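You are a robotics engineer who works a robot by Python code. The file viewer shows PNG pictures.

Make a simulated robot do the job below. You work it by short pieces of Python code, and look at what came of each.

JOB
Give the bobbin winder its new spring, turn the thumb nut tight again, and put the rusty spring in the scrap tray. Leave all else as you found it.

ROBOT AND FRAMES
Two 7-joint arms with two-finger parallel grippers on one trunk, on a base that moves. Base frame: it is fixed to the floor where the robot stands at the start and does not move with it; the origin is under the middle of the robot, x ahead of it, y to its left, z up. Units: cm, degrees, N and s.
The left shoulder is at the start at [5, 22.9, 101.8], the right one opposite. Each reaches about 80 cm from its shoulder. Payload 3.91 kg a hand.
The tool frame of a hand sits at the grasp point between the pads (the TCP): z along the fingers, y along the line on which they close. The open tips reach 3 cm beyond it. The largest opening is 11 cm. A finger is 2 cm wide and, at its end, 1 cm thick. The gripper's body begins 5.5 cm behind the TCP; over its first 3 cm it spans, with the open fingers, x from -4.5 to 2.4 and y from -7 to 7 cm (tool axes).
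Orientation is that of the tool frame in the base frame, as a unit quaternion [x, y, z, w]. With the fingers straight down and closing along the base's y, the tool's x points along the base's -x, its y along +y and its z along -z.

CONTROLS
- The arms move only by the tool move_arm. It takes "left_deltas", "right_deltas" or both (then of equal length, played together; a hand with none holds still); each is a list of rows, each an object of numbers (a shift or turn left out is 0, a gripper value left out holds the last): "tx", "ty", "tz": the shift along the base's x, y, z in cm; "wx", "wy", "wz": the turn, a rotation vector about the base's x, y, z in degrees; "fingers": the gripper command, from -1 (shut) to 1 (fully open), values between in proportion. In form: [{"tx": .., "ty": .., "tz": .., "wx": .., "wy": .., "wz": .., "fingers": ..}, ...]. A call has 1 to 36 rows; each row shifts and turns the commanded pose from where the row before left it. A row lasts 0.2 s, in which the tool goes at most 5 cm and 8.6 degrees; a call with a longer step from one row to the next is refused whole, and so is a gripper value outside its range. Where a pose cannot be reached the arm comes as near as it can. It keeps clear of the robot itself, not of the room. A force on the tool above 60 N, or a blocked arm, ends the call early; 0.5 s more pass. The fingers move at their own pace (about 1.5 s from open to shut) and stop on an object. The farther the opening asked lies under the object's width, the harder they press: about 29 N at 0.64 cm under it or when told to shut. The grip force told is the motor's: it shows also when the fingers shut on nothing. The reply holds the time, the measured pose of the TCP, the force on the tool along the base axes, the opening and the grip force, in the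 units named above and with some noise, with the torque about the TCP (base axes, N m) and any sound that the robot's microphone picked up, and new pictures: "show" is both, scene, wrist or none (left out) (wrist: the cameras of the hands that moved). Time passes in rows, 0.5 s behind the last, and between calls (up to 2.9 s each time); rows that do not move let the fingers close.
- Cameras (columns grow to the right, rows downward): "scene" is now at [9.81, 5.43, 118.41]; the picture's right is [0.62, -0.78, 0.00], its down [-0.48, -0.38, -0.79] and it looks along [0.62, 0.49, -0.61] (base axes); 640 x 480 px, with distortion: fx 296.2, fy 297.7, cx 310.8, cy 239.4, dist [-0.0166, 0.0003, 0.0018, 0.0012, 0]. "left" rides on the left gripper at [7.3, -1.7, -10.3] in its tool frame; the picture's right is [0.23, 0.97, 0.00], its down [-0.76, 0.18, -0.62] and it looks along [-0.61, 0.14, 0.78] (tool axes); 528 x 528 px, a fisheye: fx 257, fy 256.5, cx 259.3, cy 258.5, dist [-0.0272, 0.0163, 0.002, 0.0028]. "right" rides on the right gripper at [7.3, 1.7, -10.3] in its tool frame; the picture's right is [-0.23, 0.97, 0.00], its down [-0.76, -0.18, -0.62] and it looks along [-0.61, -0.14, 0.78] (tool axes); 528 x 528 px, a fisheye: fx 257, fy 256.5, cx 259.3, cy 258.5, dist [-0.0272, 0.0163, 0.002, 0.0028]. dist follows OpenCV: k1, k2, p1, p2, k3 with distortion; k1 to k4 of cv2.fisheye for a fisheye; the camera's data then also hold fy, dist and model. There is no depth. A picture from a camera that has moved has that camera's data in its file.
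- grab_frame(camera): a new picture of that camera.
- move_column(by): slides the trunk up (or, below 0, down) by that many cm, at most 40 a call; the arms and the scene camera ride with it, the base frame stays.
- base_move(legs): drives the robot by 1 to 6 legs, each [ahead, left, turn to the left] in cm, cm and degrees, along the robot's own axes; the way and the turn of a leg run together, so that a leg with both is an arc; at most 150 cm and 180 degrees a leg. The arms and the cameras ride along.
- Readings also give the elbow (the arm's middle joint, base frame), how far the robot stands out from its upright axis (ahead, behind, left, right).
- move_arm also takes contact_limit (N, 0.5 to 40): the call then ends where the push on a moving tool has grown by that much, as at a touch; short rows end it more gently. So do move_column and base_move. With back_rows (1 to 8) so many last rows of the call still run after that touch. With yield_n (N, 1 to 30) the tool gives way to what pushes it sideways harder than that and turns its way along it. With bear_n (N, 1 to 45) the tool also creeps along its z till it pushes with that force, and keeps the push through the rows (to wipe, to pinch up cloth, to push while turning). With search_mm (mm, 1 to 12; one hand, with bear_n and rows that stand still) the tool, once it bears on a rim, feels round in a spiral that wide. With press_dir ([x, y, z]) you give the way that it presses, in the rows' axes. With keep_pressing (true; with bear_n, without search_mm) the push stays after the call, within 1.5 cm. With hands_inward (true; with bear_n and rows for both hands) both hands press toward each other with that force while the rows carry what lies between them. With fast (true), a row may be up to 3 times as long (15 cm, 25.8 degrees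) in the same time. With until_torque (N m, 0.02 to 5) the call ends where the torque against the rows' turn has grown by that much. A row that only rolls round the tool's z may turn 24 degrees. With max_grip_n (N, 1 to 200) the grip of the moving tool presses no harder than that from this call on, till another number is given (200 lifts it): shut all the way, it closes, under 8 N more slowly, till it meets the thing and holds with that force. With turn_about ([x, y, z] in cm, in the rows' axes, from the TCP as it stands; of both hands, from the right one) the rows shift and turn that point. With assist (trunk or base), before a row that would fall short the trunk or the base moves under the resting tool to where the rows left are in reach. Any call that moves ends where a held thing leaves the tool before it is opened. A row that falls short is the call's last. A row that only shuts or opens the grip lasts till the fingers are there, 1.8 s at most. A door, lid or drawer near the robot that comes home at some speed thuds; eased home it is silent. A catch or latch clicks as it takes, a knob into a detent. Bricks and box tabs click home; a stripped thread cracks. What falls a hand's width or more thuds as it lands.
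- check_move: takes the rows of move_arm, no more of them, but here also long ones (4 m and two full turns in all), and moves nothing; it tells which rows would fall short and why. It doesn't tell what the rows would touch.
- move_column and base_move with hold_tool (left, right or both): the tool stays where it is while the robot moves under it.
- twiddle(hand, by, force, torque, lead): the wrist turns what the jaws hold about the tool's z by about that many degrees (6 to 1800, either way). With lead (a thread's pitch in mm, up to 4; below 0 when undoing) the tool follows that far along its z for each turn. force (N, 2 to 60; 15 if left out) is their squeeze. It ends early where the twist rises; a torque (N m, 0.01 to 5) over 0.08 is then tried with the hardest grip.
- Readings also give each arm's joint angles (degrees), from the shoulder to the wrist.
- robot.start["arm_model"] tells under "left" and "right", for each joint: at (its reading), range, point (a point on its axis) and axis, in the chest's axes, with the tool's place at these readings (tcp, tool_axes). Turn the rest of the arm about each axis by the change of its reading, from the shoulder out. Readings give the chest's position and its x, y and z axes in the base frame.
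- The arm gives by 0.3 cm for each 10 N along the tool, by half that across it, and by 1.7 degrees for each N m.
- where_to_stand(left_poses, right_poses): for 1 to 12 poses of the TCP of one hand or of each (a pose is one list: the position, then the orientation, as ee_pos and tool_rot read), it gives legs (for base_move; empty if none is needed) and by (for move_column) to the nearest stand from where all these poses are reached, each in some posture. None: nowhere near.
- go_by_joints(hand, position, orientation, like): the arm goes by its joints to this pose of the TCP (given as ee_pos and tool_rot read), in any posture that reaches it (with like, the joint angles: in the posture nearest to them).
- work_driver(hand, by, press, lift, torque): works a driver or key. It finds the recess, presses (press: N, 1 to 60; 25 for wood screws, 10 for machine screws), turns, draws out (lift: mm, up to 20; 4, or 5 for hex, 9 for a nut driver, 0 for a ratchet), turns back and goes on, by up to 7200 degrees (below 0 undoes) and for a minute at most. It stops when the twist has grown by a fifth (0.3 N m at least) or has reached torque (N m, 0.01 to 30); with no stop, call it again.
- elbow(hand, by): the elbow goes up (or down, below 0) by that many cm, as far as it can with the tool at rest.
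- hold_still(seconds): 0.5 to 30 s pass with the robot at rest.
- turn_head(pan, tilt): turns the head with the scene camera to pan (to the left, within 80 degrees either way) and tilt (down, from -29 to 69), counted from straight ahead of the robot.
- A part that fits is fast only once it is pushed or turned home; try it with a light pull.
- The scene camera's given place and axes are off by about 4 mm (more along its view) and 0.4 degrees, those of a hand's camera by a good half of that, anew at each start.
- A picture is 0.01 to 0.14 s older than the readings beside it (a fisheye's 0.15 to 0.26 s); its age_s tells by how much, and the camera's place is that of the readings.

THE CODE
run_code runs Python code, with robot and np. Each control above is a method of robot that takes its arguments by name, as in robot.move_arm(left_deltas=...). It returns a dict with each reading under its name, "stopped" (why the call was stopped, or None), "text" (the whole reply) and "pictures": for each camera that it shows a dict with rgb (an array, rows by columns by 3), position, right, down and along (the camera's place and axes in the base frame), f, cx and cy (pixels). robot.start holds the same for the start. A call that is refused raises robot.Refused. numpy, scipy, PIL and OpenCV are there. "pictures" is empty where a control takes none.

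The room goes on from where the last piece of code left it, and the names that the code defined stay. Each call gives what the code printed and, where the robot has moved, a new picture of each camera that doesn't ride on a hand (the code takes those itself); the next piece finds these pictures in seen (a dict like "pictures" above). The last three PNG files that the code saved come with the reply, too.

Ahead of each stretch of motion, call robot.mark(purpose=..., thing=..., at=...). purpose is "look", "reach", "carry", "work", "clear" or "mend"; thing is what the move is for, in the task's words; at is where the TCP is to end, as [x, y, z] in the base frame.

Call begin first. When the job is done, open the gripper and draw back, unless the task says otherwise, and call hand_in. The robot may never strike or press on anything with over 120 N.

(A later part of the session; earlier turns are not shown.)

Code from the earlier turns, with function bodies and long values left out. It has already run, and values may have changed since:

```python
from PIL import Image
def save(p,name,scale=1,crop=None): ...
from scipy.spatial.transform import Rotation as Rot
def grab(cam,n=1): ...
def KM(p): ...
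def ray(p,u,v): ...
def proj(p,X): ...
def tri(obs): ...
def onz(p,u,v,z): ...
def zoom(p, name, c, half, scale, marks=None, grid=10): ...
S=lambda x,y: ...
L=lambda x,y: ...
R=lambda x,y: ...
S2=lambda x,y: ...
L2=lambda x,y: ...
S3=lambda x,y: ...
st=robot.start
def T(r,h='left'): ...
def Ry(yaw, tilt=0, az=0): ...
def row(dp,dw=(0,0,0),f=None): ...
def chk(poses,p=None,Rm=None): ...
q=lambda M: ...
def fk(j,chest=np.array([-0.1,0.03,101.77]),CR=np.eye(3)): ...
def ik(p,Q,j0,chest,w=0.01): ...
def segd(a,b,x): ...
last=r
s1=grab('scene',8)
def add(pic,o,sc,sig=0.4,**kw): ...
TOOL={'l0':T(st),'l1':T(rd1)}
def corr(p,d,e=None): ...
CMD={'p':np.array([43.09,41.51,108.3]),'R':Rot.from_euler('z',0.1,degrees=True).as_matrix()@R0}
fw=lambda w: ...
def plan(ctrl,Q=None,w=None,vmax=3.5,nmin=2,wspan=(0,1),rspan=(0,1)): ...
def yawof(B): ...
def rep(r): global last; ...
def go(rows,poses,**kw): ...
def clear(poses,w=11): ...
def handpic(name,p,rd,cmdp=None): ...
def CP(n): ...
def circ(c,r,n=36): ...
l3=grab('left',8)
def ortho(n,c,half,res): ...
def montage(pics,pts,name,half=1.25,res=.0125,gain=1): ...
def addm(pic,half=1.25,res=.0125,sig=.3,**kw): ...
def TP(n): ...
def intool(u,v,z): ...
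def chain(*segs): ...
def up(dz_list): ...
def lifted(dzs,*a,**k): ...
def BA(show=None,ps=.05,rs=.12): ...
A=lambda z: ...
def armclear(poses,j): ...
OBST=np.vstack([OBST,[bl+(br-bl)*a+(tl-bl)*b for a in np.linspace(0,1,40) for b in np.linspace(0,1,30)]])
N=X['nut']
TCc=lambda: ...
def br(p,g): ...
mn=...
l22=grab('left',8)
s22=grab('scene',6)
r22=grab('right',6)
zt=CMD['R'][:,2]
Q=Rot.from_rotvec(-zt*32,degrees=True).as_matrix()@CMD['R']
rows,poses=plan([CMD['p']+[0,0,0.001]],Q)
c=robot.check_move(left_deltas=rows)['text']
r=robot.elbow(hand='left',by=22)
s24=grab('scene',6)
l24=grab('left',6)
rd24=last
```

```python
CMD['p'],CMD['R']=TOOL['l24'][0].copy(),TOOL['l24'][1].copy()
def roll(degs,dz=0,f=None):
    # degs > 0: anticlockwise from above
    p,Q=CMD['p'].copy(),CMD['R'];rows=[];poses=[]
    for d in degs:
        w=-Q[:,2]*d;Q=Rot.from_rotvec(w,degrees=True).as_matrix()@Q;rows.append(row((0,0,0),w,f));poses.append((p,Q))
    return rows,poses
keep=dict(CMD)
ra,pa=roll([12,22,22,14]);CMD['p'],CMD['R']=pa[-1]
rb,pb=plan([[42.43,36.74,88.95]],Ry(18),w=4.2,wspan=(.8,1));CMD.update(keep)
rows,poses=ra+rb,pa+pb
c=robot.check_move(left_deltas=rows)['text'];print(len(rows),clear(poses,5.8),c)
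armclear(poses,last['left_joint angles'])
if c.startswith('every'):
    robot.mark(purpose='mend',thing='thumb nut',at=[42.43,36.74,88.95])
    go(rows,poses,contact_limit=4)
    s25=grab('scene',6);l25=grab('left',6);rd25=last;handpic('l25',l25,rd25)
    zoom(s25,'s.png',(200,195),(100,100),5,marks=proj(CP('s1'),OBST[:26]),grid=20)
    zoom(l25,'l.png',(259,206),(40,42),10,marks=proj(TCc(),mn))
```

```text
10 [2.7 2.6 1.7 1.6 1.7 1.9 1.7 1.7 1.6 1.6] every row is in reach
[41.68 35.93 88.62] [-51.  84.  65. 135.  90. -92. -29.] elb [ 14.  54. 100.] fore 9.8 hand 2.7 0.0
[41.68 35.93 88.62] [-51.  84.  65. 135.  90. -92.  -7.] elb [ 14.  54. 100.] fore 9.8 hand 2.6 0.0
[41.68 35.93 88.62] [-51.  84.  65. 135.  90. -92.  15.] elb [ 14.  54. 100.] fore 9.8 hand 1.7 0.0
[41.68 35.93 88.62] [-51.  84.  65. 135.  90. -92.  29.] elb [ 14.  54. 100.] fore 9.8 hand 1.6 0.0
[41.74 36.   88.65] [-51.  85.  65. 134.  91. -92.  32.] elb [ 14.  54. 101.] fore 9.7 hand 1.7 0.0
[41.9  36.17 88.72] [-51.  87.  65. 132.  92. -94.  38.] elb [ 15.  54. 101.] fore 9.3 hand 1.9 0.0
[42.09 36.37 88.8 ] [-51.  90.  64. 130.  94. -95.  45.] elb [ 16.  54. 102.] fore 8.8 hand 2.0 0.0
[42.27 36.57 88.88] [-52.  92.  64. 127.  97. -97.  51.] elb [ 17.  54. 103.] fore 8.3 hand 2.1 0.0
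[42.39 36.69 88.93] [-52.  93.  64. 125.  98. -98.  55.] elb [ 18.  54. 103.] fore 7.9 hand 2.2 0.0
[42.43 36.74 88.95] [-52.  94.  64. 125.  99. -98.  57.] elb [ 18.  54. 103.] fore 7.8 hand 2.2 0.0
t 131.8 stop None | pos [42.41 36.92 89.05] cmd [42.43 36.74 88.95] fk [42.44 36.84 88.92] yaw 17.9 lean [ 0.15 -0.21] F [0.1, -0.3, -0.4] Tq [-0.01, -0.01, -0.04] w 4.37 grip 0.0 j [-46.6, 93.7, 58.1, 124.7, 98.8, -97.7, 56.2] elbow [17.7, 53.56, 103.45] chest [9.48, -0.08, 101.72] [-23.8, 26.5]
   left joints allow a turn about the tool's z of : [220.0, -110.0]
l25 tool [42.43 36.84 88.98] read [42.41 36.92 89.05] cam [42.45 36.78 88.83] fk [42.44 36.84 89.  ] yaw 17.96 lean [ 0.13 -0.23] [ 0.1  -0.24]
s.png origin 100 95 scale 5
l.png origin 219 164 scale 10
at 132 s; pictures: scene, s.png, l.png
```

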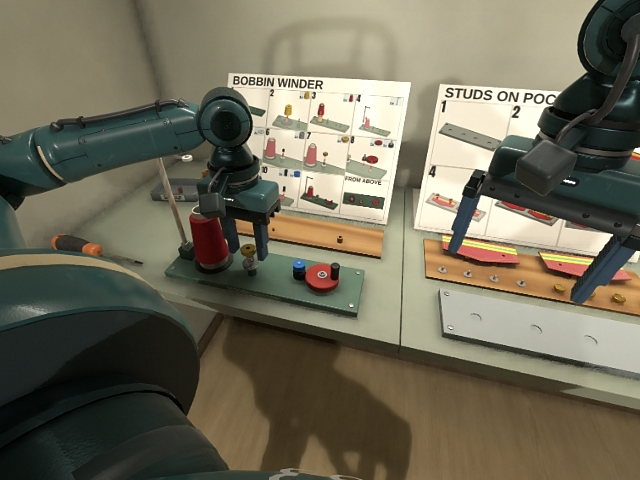

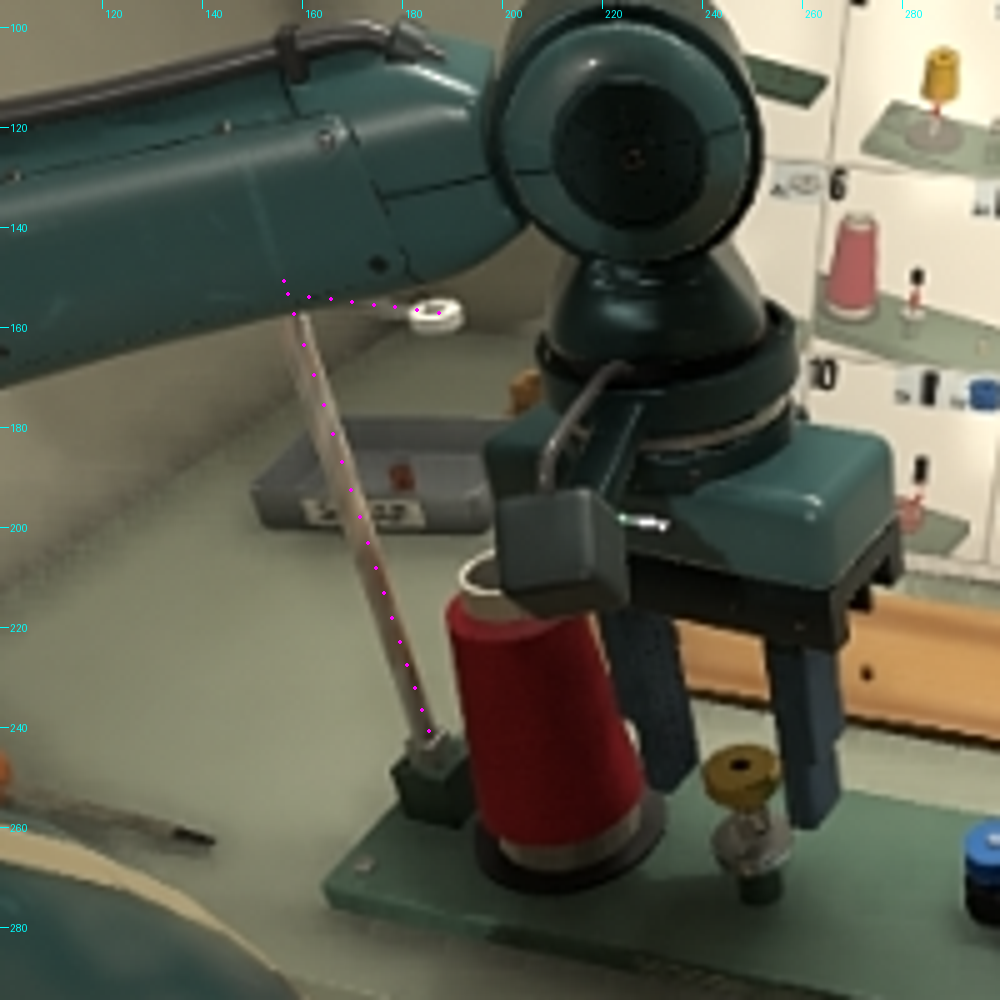

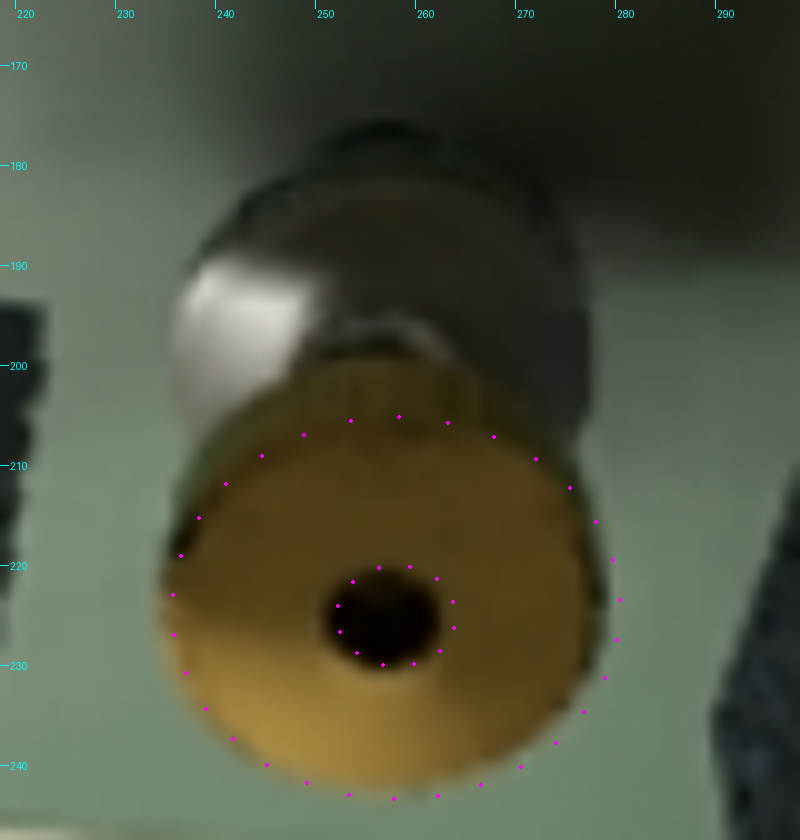

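```python
r=robot.elbow(hand='left',by=10); rep(r)
rows,poses=roll([8,20,23.5,23.5,23.5,17])
rows[0]['ty']=-.09;rows[0]['fingers']=fw(3.5);poses=[(p+[0,-.09,0],Q) for p,Q in poses]
c=robot.check_move(left_deltas=rows)['text'];print(c)
if c.startswith('every') and last['left_elbow'][2]>108:
    go(rows,poses)
l26=grab('left',6);rd26=last;handpic('l26',l26,rd26)
zoom(l26,'l.png',(259,206),(40,42),10,marks=proj(TCc(),mn))
```

```text
t 133.8 stop None | pos [42.4  36.93 89.04] cmd [42.43 36.74 88.95] fk [42.41 36.87 88.85] yaw 17.8 lean [ 0.15 -0.21] F [-1.2, -0.4, 0.2] Tq [-0.01, -0.03, 0.03] w 4.37 grip 0.1 j [-1.5, 110.7, 2.8, 124.8, 108.0, -79.1, 51.7] elbow [16.78, 51.81, 112.73] chest [9.53, 0.1, 101.82] [-23.8, 26.5]
every row is in reach
t 135.5 stop None | pos [42.37 36.8  88.87] cmd [42.43 36.65 88.95] fk [42.39 36.75 88.82] yaw 133.1 lean [-0.12  0.3 ] F [0.0, 0.1, 0.0] Tq [0.0, 0.02, 0.0] w 3.53 grip 0.2 j [-3.0, 128.5, -5.4, 124.9, 119.3, -63.0, 160.1] elbow [17.4, 47.21, 120.76] chest [9.4, -0.01, 101.69] [-23.8, 26.5]
   left joints allow a turn about the tool's z of : [340.0, -20.0]
l26 tool [42.4  36.75 88.93] read [42.37 36.8  88.87] cam [42.48 36.7  89.  ] fk [42.39 36.75 88.93] yaw 133.25 lean [-0.14  0.28] [-0.17  0.33]
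l.png origin 219 164 scale 10
at 135 s; pictures: scene, l.png
```

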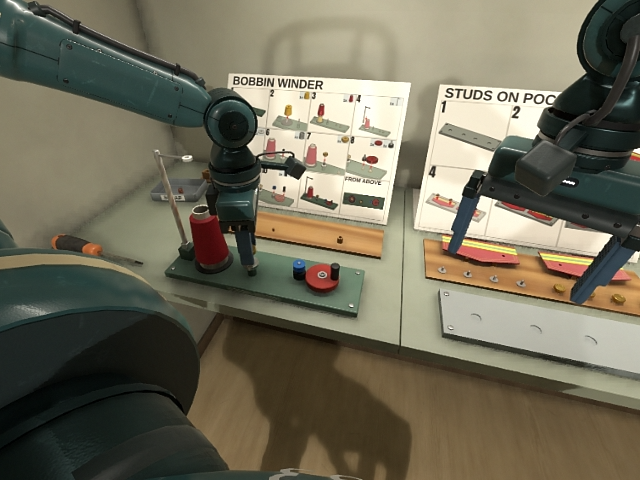

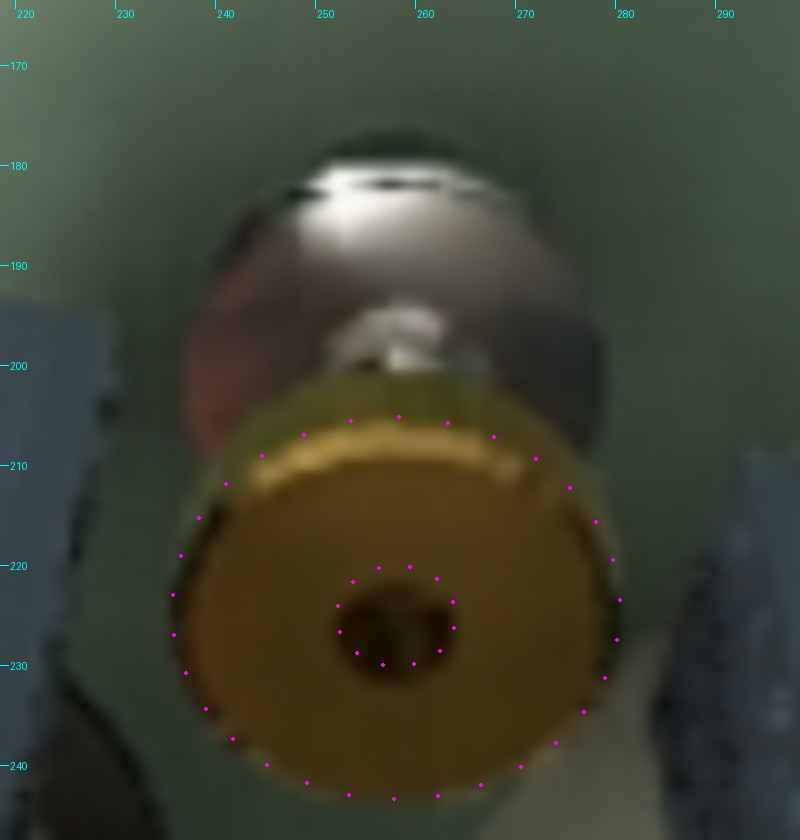

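```python
def short(r):
    global last; last=r
    a,B=T(r);print('t',r['t'],r['stopped'],a,'yaw %.1f'%yawof(B),'lean',np.degrees(B[:2,2]),'F',r['left_contact_force'],'Tq',r['left_torque'],'w',r['left_gripper_width'],r['left_finger_force'],'elb',r['left_elbow'][2],{k:r[k] for k in r if 'sound' in k or 'hear' in k})
def stroke():
    r=robot.move_arm(left_deltas=[{'fingers':-1}]+[{'wz':-23.5}]*6,max_grip_n=15,until_torque=0.09);short(r);return r
def back(dz=-.045):
    d=133-yawof(T(last)[1]);n=int(np.ceil(d/23.8))
    r=robot.move_arm(left_deltas=[{'fingers':fw(3.4)}]+[{'wz':float(d/n),'tz':dz/n}]*n);short(r);return r
robot.mark(purpose='work',thing='thumb nut',at=[42.43,36.74,88.55])
r=stroke()
l27=grab('left',6);rd27=last;s27=grab('scene',8)
zoom(l27,'l.png',(259,206),(40,42),10,marks=proj(TCc(),mn))
zoom(s27,'s.png',(248,255),(25,25),16)
```

```text
t 137.8 None [42.39 36.8  88.84] yaw -7.8 lean [0. 0.] F [0.0, -1.0, 0.4] Tq [-0.04, 0.0, 0.05] w 2.42 13.6 elb 111.21 {}
l.png origin 219 164 scale 10
s.png origin 223 230 scale 16
at 138 s; pictures: scene, l.png, s.png
```

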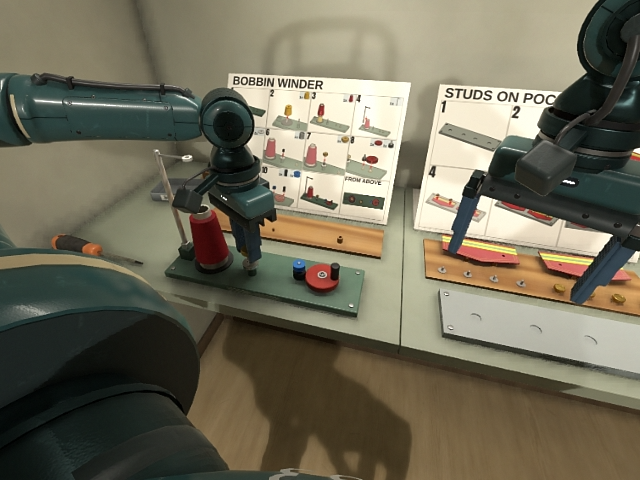

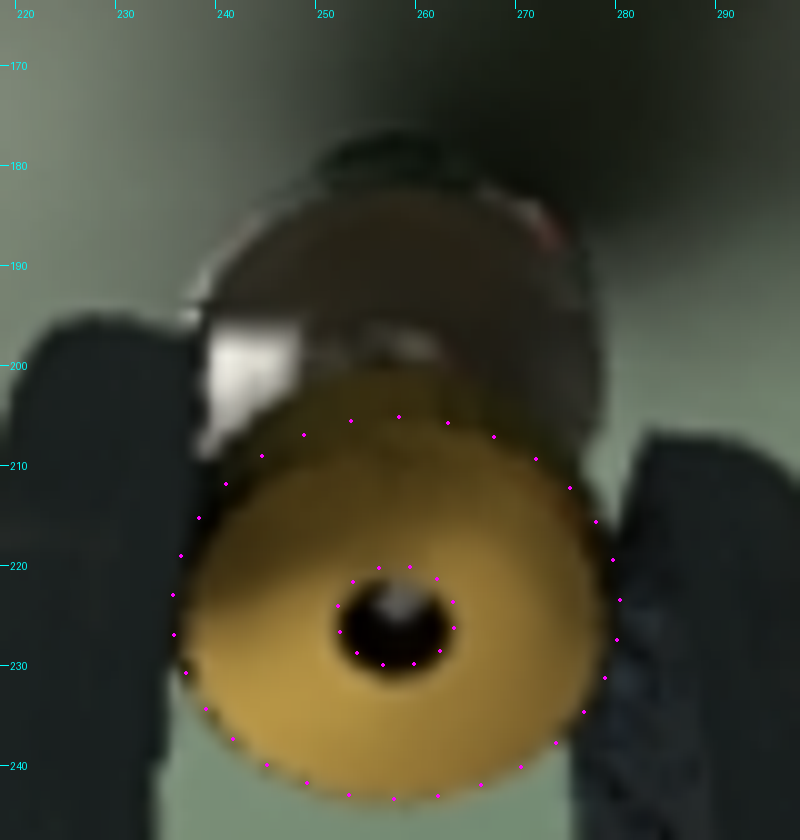

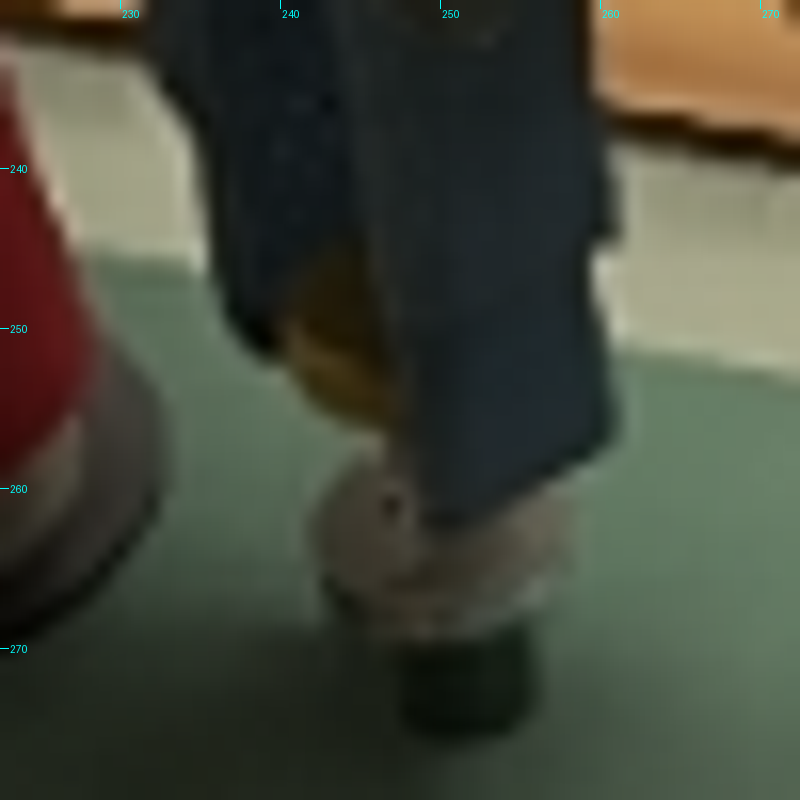

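```python
def back(dz=-.04,to=133):
    d=to-yawof(T(last)[1])-7;n=int(np.ceil(d/23.8))
    r=robot.move_arm(left_deltas=[{'fingers':fw(3.4)}]+[{'wz':float(d/n)}]*n+[{'wz':7,'tz':dz}]);short(r);return r
ims=[]
def ok(r):
    a,B=T(r);return r['stopped'] is None and np.linalg.norm(a[:2]-N[:2])<.3 and np.linalg.norm(B[:2,2])<.03 and r['left_elbow'][2]>105 and np.linalg.norm(r['left_contact_force'])<8
for i in range(5):
    if not ok(back()): break
    r=stroke();ims.append(grab('left',3)['rgb'][170:250,224:294])
    if not ok(r) or r['left_torque'][2]>.1: break
Image.fromarray(np.hstack([l27['rgb'][170:250,224:294]]+ims+[l3['rgb'][170:250,224:294]])).resize((210*(len(ims)+2),240),Image.BICUBIC).save('l.png')
```

```text
t 140.0 None [42.4  36.82 88.86] yaw 133.3 lean [-0.12  0.3 ] F [-0.2, -0.9, 0.2] Tq [-0.01, 0.02, 0.01] w 3.41 0.0 elb 120.51 {}
t 142.5 None [42.4  36.79 88.83] yaw -8.3 lean [0.01 0.11] F [0.3, -1.1, 0.6] Tq [-0.02, 0.0, 0.01] w 2.38 14.5 elb 111.24 {}
t 144.7 None [42.52 36.78 88.93] yaw 133.7 lean [-0.12  0.3 ] F [0.6, -0.4, 0.7] Tq [-0.01, -0.02, 0.01] w 3.38 0.1 elb 120.55 {}
t 147.2 None [42.45 36.66 88.84] yaw -7.6 lean [ 0.1  -0.24] F [-1.2, -2.5, 0.5] Tq [-0.1, 0.06, 0.04] w 2.37 14.0 elb 111.2 {}
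t 149.9 None [42.47 36.7  88.82] yaw 133.2 lean [-0.05 -0.11] F [1.1, 1.1, -0.3] Tq [-0.02, 0.02, -0.02] w 3.38 0.1 elb 119.92 {}
t 152.4 None [42.42 36.76 88.79] yaw -8.3 lean [ 0.11 -0.12] F [-0.7, -1.6, -0.4] Tq [-0.02, 0.03, 0.01] w 2.41 12.7 elb 110.9 {}
t 154.6 None [42.45 36.77 88.79] yaw 133.5 lean [-0.32  0.14] F [-0.1, -0.2, 1.2] Tq [-0.01, -0.01, -0.01] w 3.42 0.0 elb 119.93 {}
t 156.9 None [42.39 36.75 88.76] yaw -7.7 lean [ 0.11 -0.01] F [-0.2, -0.6, -0.4] Tq [-0.02, -0.01, -0.05] w 2.35 13.2 elb 111.24 {}
t 159.1 None [42.41 36.58 88.64] yaw 133.3 lean [-0.17  0.2 ] F [-0.1, 0.3, 0.6] Tq [0.0, 0.01, 0.01] w 3.38 0.0 elb 119.85 {}
t 161.3 None [42.48 36.76 88.7 ] yaw -8.3 lean [-0.25 -0.21] F [-2.3, -2.6, 0.5] Tq [0.02, 0.04, 0.02] w 2.39 13.7 elb 110.62 {}
at 161 s; pictures: scene, l.png
```

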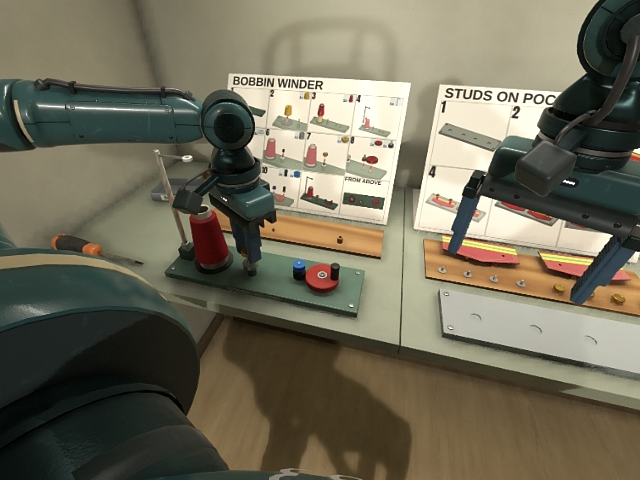

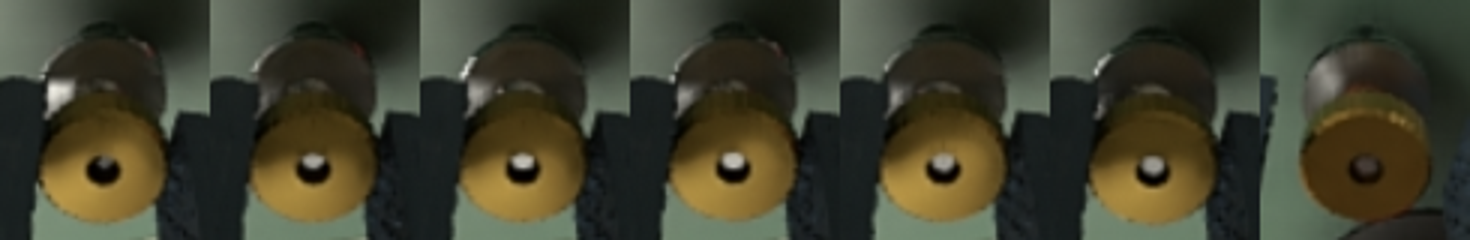

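```python
def back(dz=-.04,to=133,dx=0,dy=0):
    d=to-yawof(T(last)[1])-7;n=int(np.ceil(d/23.8))
    r=robot.move_arm(left_deltas=[{'fingers':fw(3.4)}]+[{'wz':float(d/n)}]*n+[{'wz':7,'tz':dz,'tx':dx,'ty':dy}]);short(r);return r
ims=[]
for i in range(5):
    if not ok(back(dx=-.02*(i==0),dy=-.03*(i==0))): break
    r=stroke();ims.append(grab('left',3)['rgb'][170:250,224:294])
    if not ok(r) or r['left_torque'][2]>.08: break
Image.fromarray(np.hstack(ims+[l3['rgb'][170:250,224:294]])).resize((280*(len(ims)+1),320),Image.BICUBIC).save('l.png')
print(last['text'])
```

```text
t 163.6 None [42.43 36.67 88.57] yaw 133.5 lean [ 0.11 -0.05] F [-0.4, -0.8, 0.5] Tq [-0.02, -0.02, 0.02] w 3.41 0.0 elb 119.22 {}
t 166.5 None [42.47 36.67 88.54] yaw -7.8 lean [-0.11  0.01] F [-1.2, -0.4, -2.0] Tq [0.03, -0.01, -0.03] w 2.43 12.4 elb 110.85 {}
t 169.4 None [42.45 36.78 88.68] yaw 133.1 lean [0.05 0.11] F [-0.7, 0.7, 0.2] Tq [0.0, 0.01, 0.03] w 3.45 0.2 elb 119.16 {}
t 171.9 None [42.36 36.61 88.64] yaw -8.1 lean [ 0.34 -0.02] F [-0.5, -0.8, -0.2] Tq [0.0, 0.01, 0.01] w 2.34 14.4 elb 110.5 {}
t 174.1 None [42.36 36.58 88.69] yaw 133.6 lean [-0.06  0.15] F [0.2, -0.3, -0.5] Tq [-0.02, -0.01, -0.01] w 3.35 0.2 elb 119.27 {}
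t 176.4 stopped in row 7 (left hand): the torque grew by the amount asked; the commanded pose is now the measured one [42.39 36.71 88.72] yaw 21.8 lean [0.32 0.18] F [0.0, -0.9, -0.3] Tq [0.01, 0.02, -0.01] w 2.37 14.0 elb 111.97 {}
t: 176.4
left_ee_pos: [42.39, 36.71, 88.72]
left_tool_rot: [-0.189, 0.982, 0.001, 0.003]
left_contact_force: [0.0, -0.9, -0.3]
left_torque: [0.01, 0.02, -0.01]
left_gripper_width: 2.37
left_finger_force: 14.0
left_joint angles: [-2.6, 108.4, 4.9, 125.4, 106.0, -81.1, 57.2]
left_elbow: [16.79, 52.34, 111.97]
right_ee_pos: [51.01, 2.47, 98.94]
right_tool_rot: [0.001, 1.0, 0.0, 0.0]
right_contact_force: [0.2, 0.2, -0.4]
right_torque: [0.02, 0.0, -0.01]
right_gripper_width: 11.02
right_finger_force: 0.2
right_joint angles: [97.1, 6.6, -68.7, 85.9, -84.1, 112.4, -98.2]
right_elbow: [45.28, -24.71, 106.34]
left joints allow a turn about the tool's z of: [230.0, -130.0]
trunk travel left (down, up): [-23.8, 26.5]
robot x, y, heading: [9.28, -0.2, -0.0]
stands out: [46.1, 29.5, 59.4, 30.9]
chest position: [9.33, 0.07, 101.9]
chest axes: [[1.0, 0.0, 0.0], [0.0, 1.0, 0.0], [0.0, 0.0, 1.0]]
head pan, tilt: [38.3, 37.5]
stopped in row 7 (left hand): the torque grew by the amount asked; the commanded pose is now the measured one
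at 176 s; pictures: scene, l.png
```

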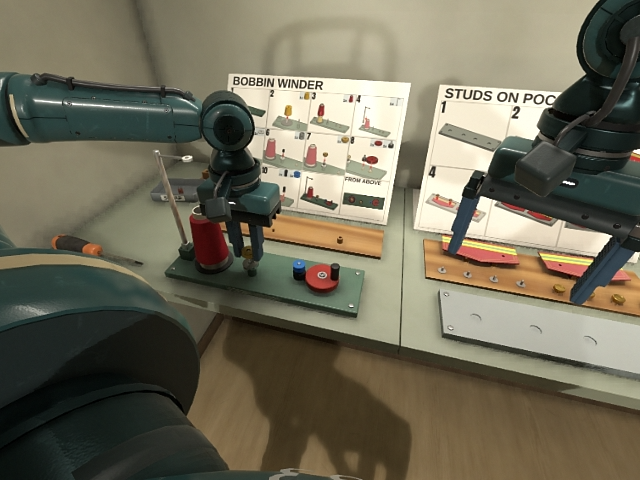

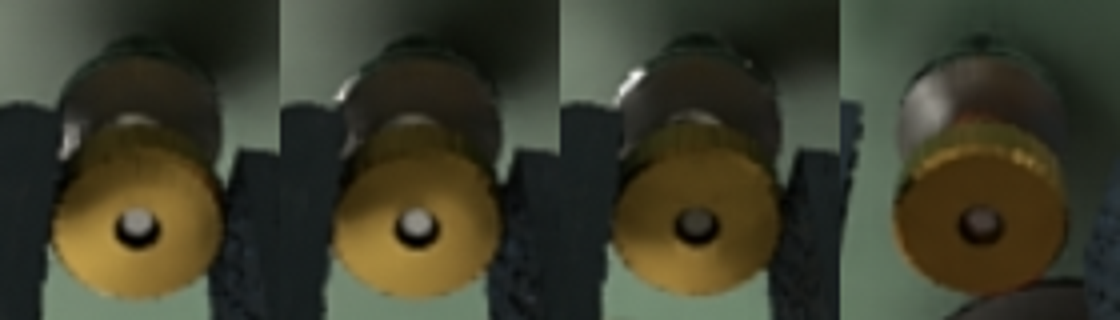

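```python
r=robot.move_arm(left_deltas=[{'fingers':-1}]+[{'wz':-3.0}]*12,max_grip_n=200,until_torque=0.28);short(r)
print({k:v for k,v in r.items() if k not in st})
l30=grab('left',8);rd30=last;s30=grab('scene',8)
zoom(l30,'l.png',(259,206),(40,42),10,marks=proj(TCc(),mn))
```

```text
t 179.1 stopped in row 6 (left hand): the torque grew by the amount asked; the commanded pose is now the measured one [42.4  36.72 88.71] yaw 8.8 lean [0.44 0.26] F [0.1, -0.1, 0.3] Tq [0.01, 0.01, -0.07] w 2.34 28.4 elb 111.2 {}
{"left joints allow a turn about the tool's z of": [220.0, -150.0], 'stopped in row 6 (left hand)': 'the torque grew by the amount asked; the commanded pose is now the measured one'}
l.png origin 219 164 scale 10
at 179 s; pictures: scene, l.png
```

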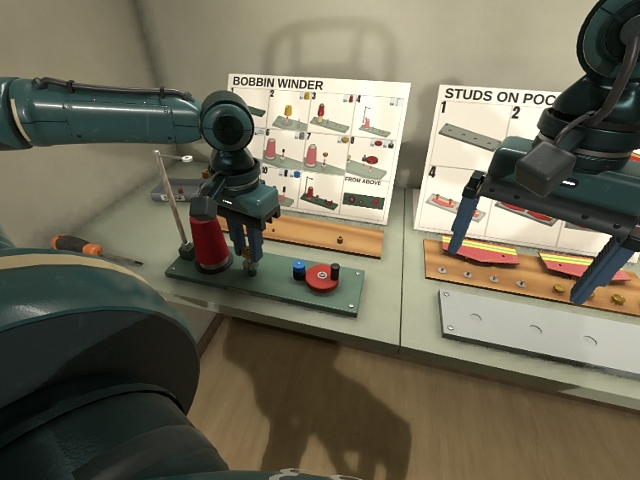

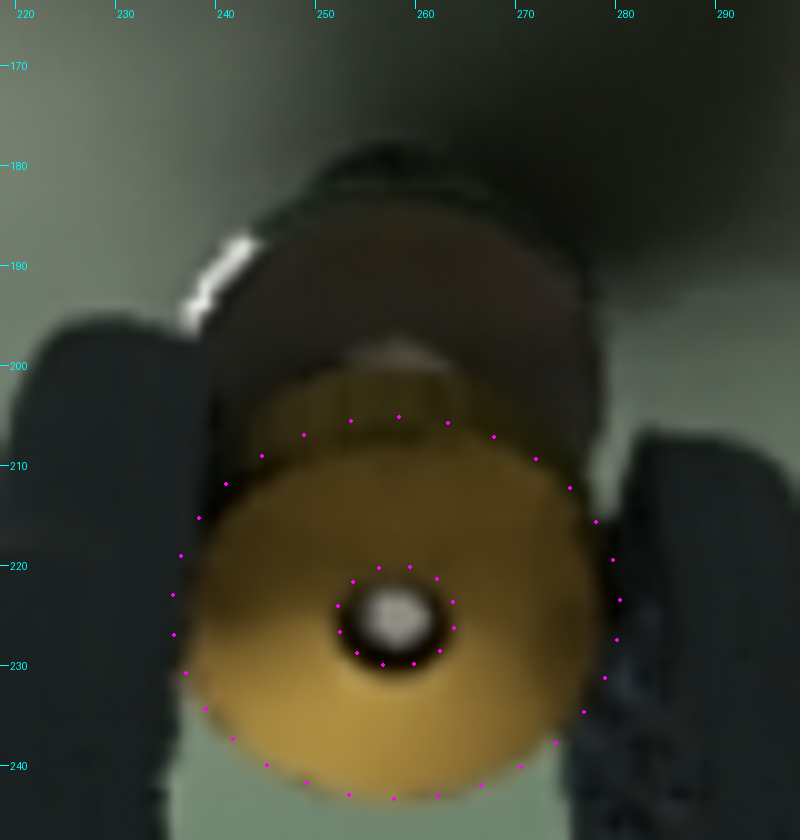

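```python
handpic('l30',l30,rd30)
CMD['p'],CMD['R']=TOOL['l30'][0].copy(),TOOL['l30'][1].copy()
rows,poses=lifted([.7,1.2],[[42.2,35.5,94],[40,31,98],[39,29,104]],Ry(15),vmax=3.2)
rows=[row((0,0,0),f=fw(5.5))]+rows;poses=[(CMD['p'],CMD['R'])]+poses
c=robot.check_move(left_deltas=rows)['text'];print(len(rows),clear(poses,5.5),c)
if c.startswith('every') and clear(poses,5.5).min()>1.6:
    robot.mark(purpose='clear',thing='thumb nut',at=[39,29,104])
    go(rows,poses)
sF=grab('scene',10);lF=grab('left',8)
Image.fromarray(np.hstack([s1['rgb'][235:285,228:272],sF['rgb'][235:285,228:272]])).resize((88*13,50*13),Image.BICUBIC).save('s.png')
Image.fromarray(np.vstack([s1['rgb'][140:325,40:400],sF['rgb'][140:325,40:400]])).resize((360*3,370*3),Image.BICUBIC).save('s2.png')
save(lF,'l.png',3,(80,60,480,320))
```

```text
l30 tool [42.4  36.7  88.63] read [42.4  36.72 88.71] cam [42.44 36.64 88.67] fk [42.38 36.71 88.61] yaw 8.92 lean [0.4  0.17] [0.42 0.12]
10 [ 1.6  1.8  2.   2.4  3.9  5.5  7.6 10.  11.2 11.5] every row is in reach
at 179 s; pictures: scene, s.png, s2.png, l.png
```

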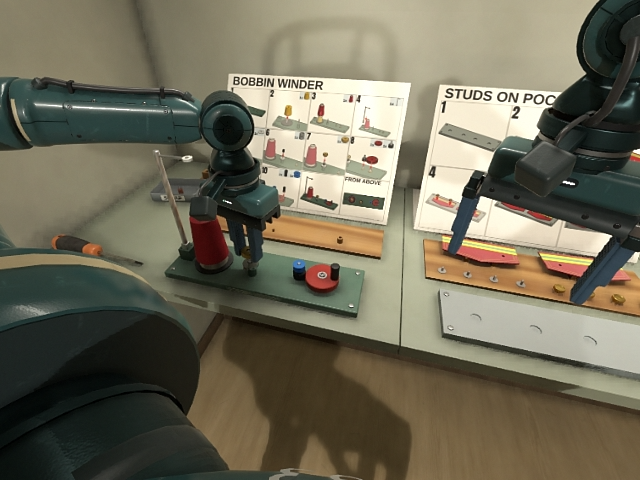

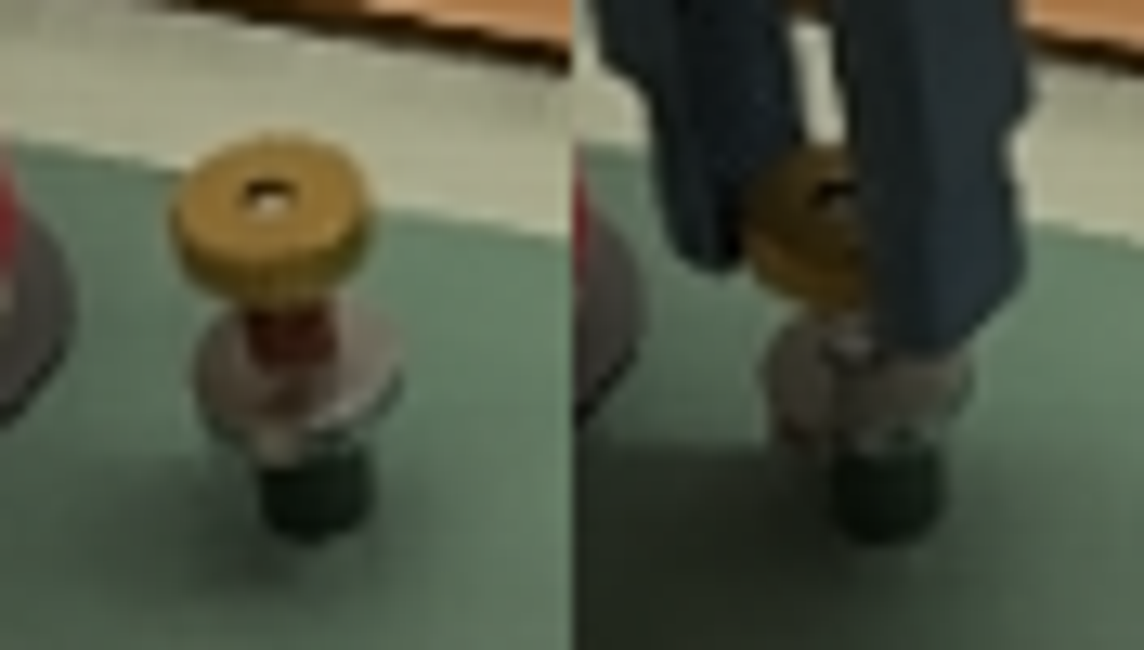

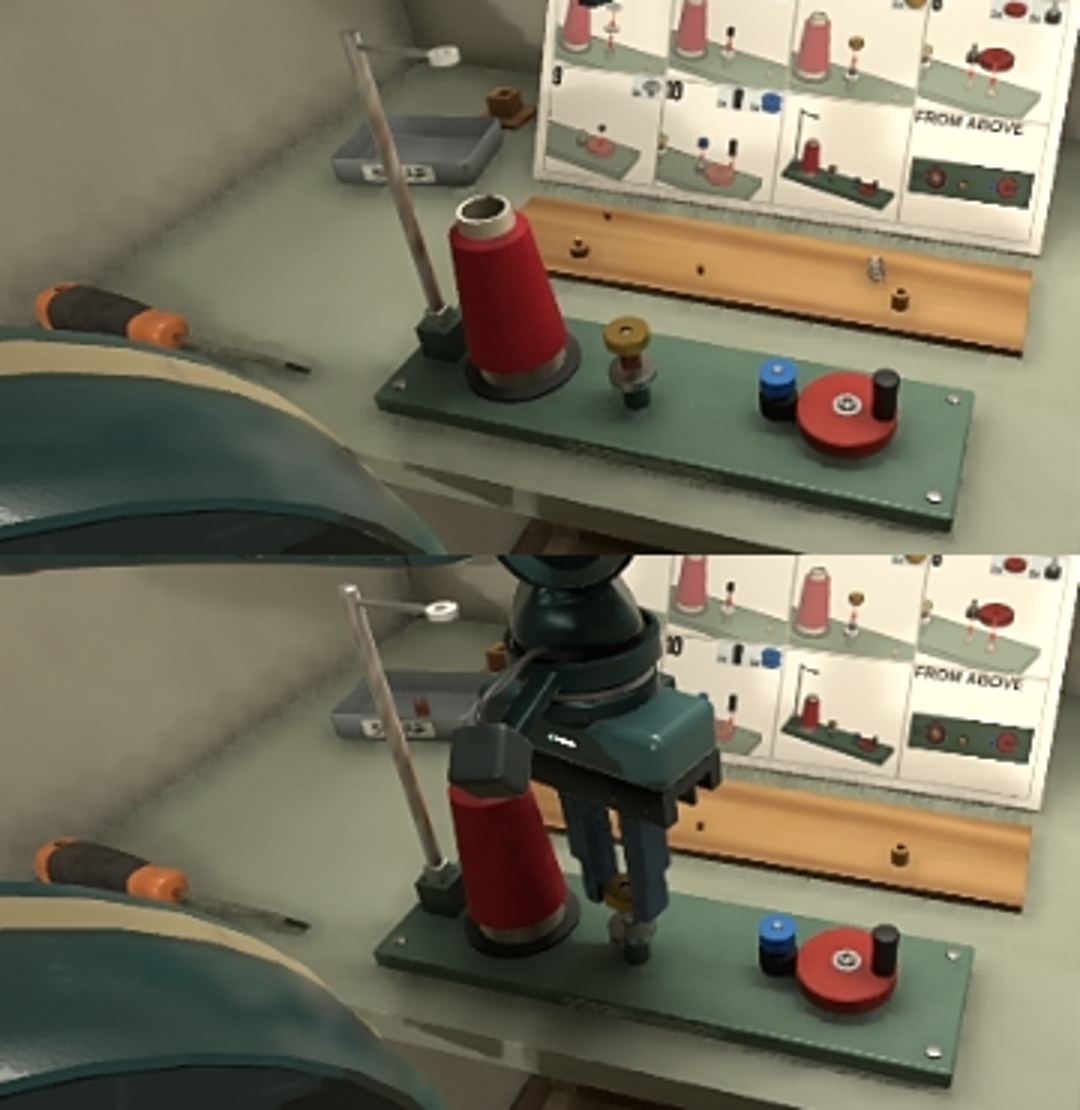

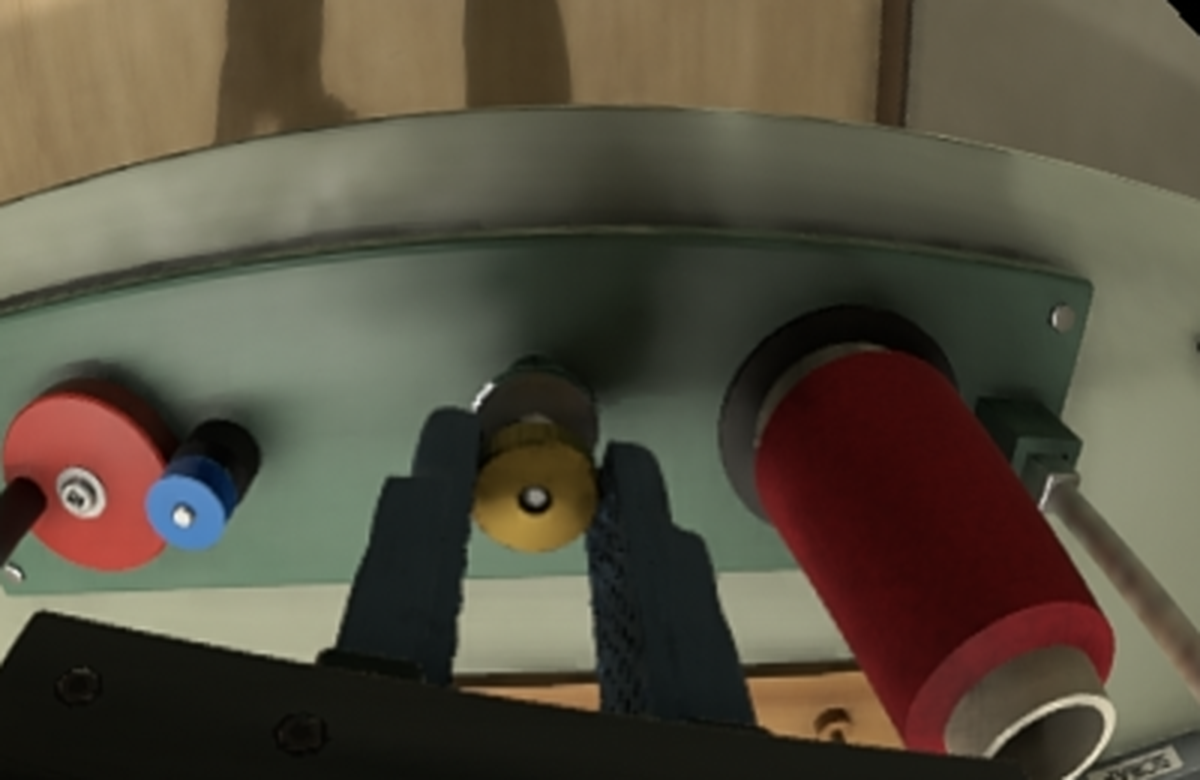

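```python
rows[0]['fingers']=fw(4.4); rows[6]['fingers']=fw(8)
robot.mark(purpose='clear',thing='thumb nut',at=[39,29,104])
go(rows,poses)
sF=grab('scene',10);lF=grab('left',8)
Image.fromarray(np.hstack([s1['rgb'][235:285,228:272],sF['rgb'][235:285,228:272]])).resize((88*13,50*13),Image.BICUBIC).save('s.png')
Image.fromarray(np.vstack([s1['rgb'][140:325,40:400],sF['rgb'][140:325,40:400]])).resize((360*3,370*3),Image.BICUBIC).save('s2.png')
save(lF,'l.png',3,(110,60,510,340))
```

```text
t 182.0 stop None | pos [ 38.88  29.01 103.95] cmd [ 39.  29. 104.] fk [ 38.93  28.95 104.11] yaw 15.1 lean [-0.02  0.11] F [0.3, -0.3, -0.2] Tq [0.0, 0.0, 0.01] w 8.02 grip 0.1 j [2.9, 126.1, 26.3, 122.4, 135.3, -91.4, 55.9] elbow [15.38, 47.29, 120.67] chest [9.33, 0.06, 101.89] [-23.8, 26.5]
   left joints allow a turn about the tool's z of : [240.0, -130.0]
at 182 s; pictures: scene, s.png, s2.png, l.png
```

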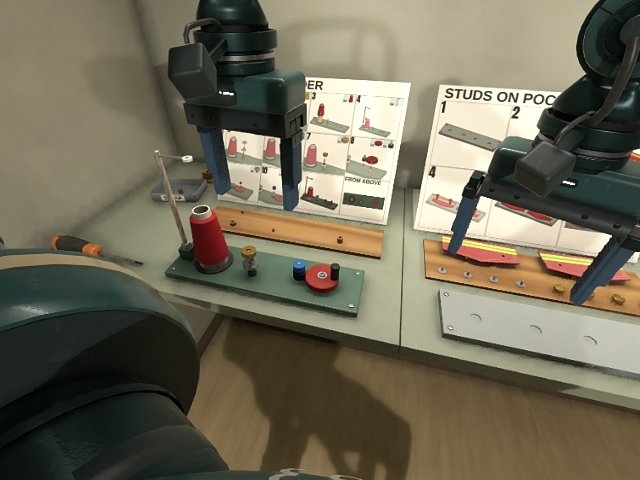

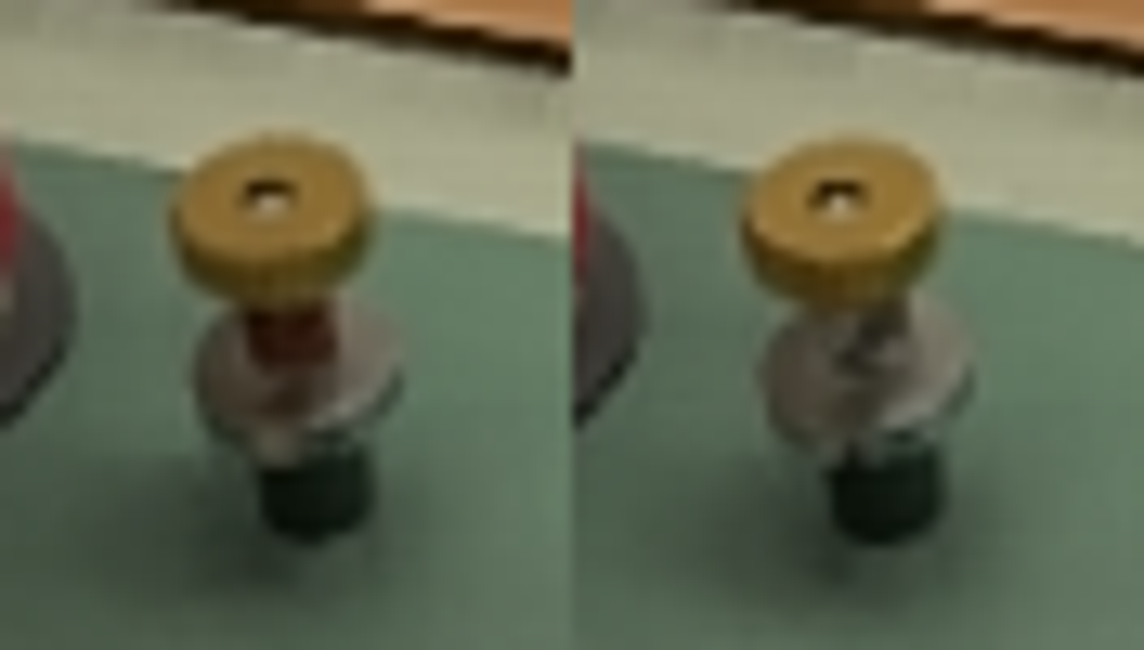

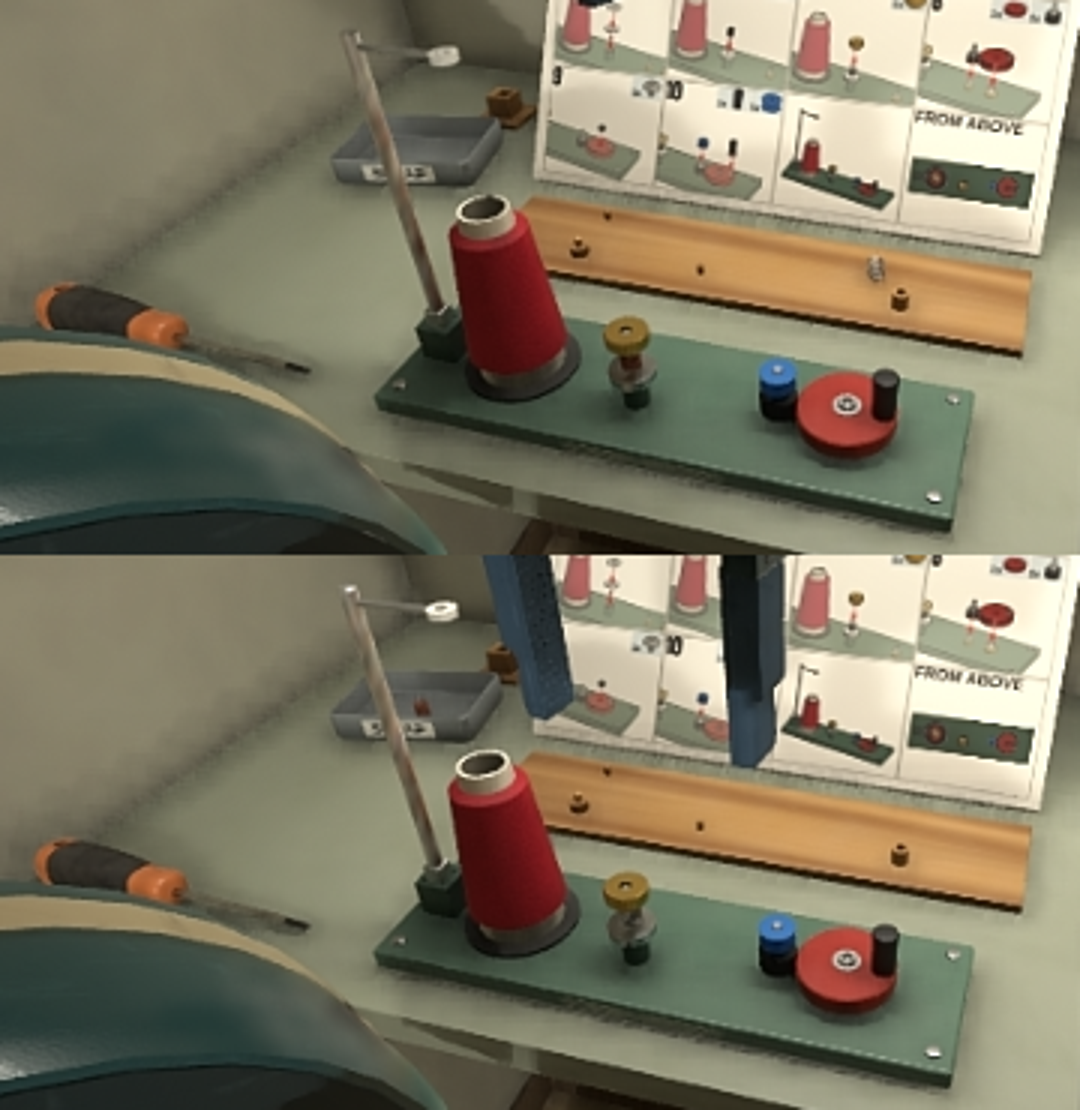

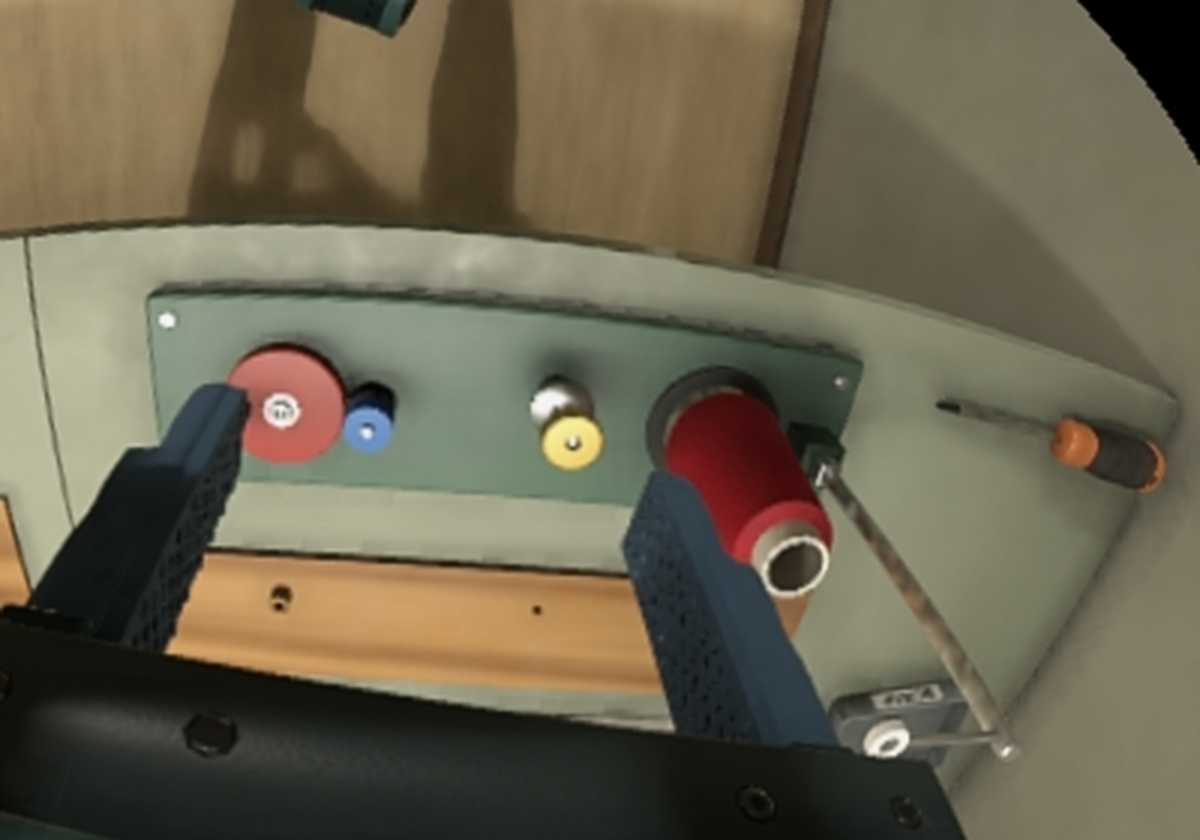

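Request:
hand_in()

```text
Handed in.
```

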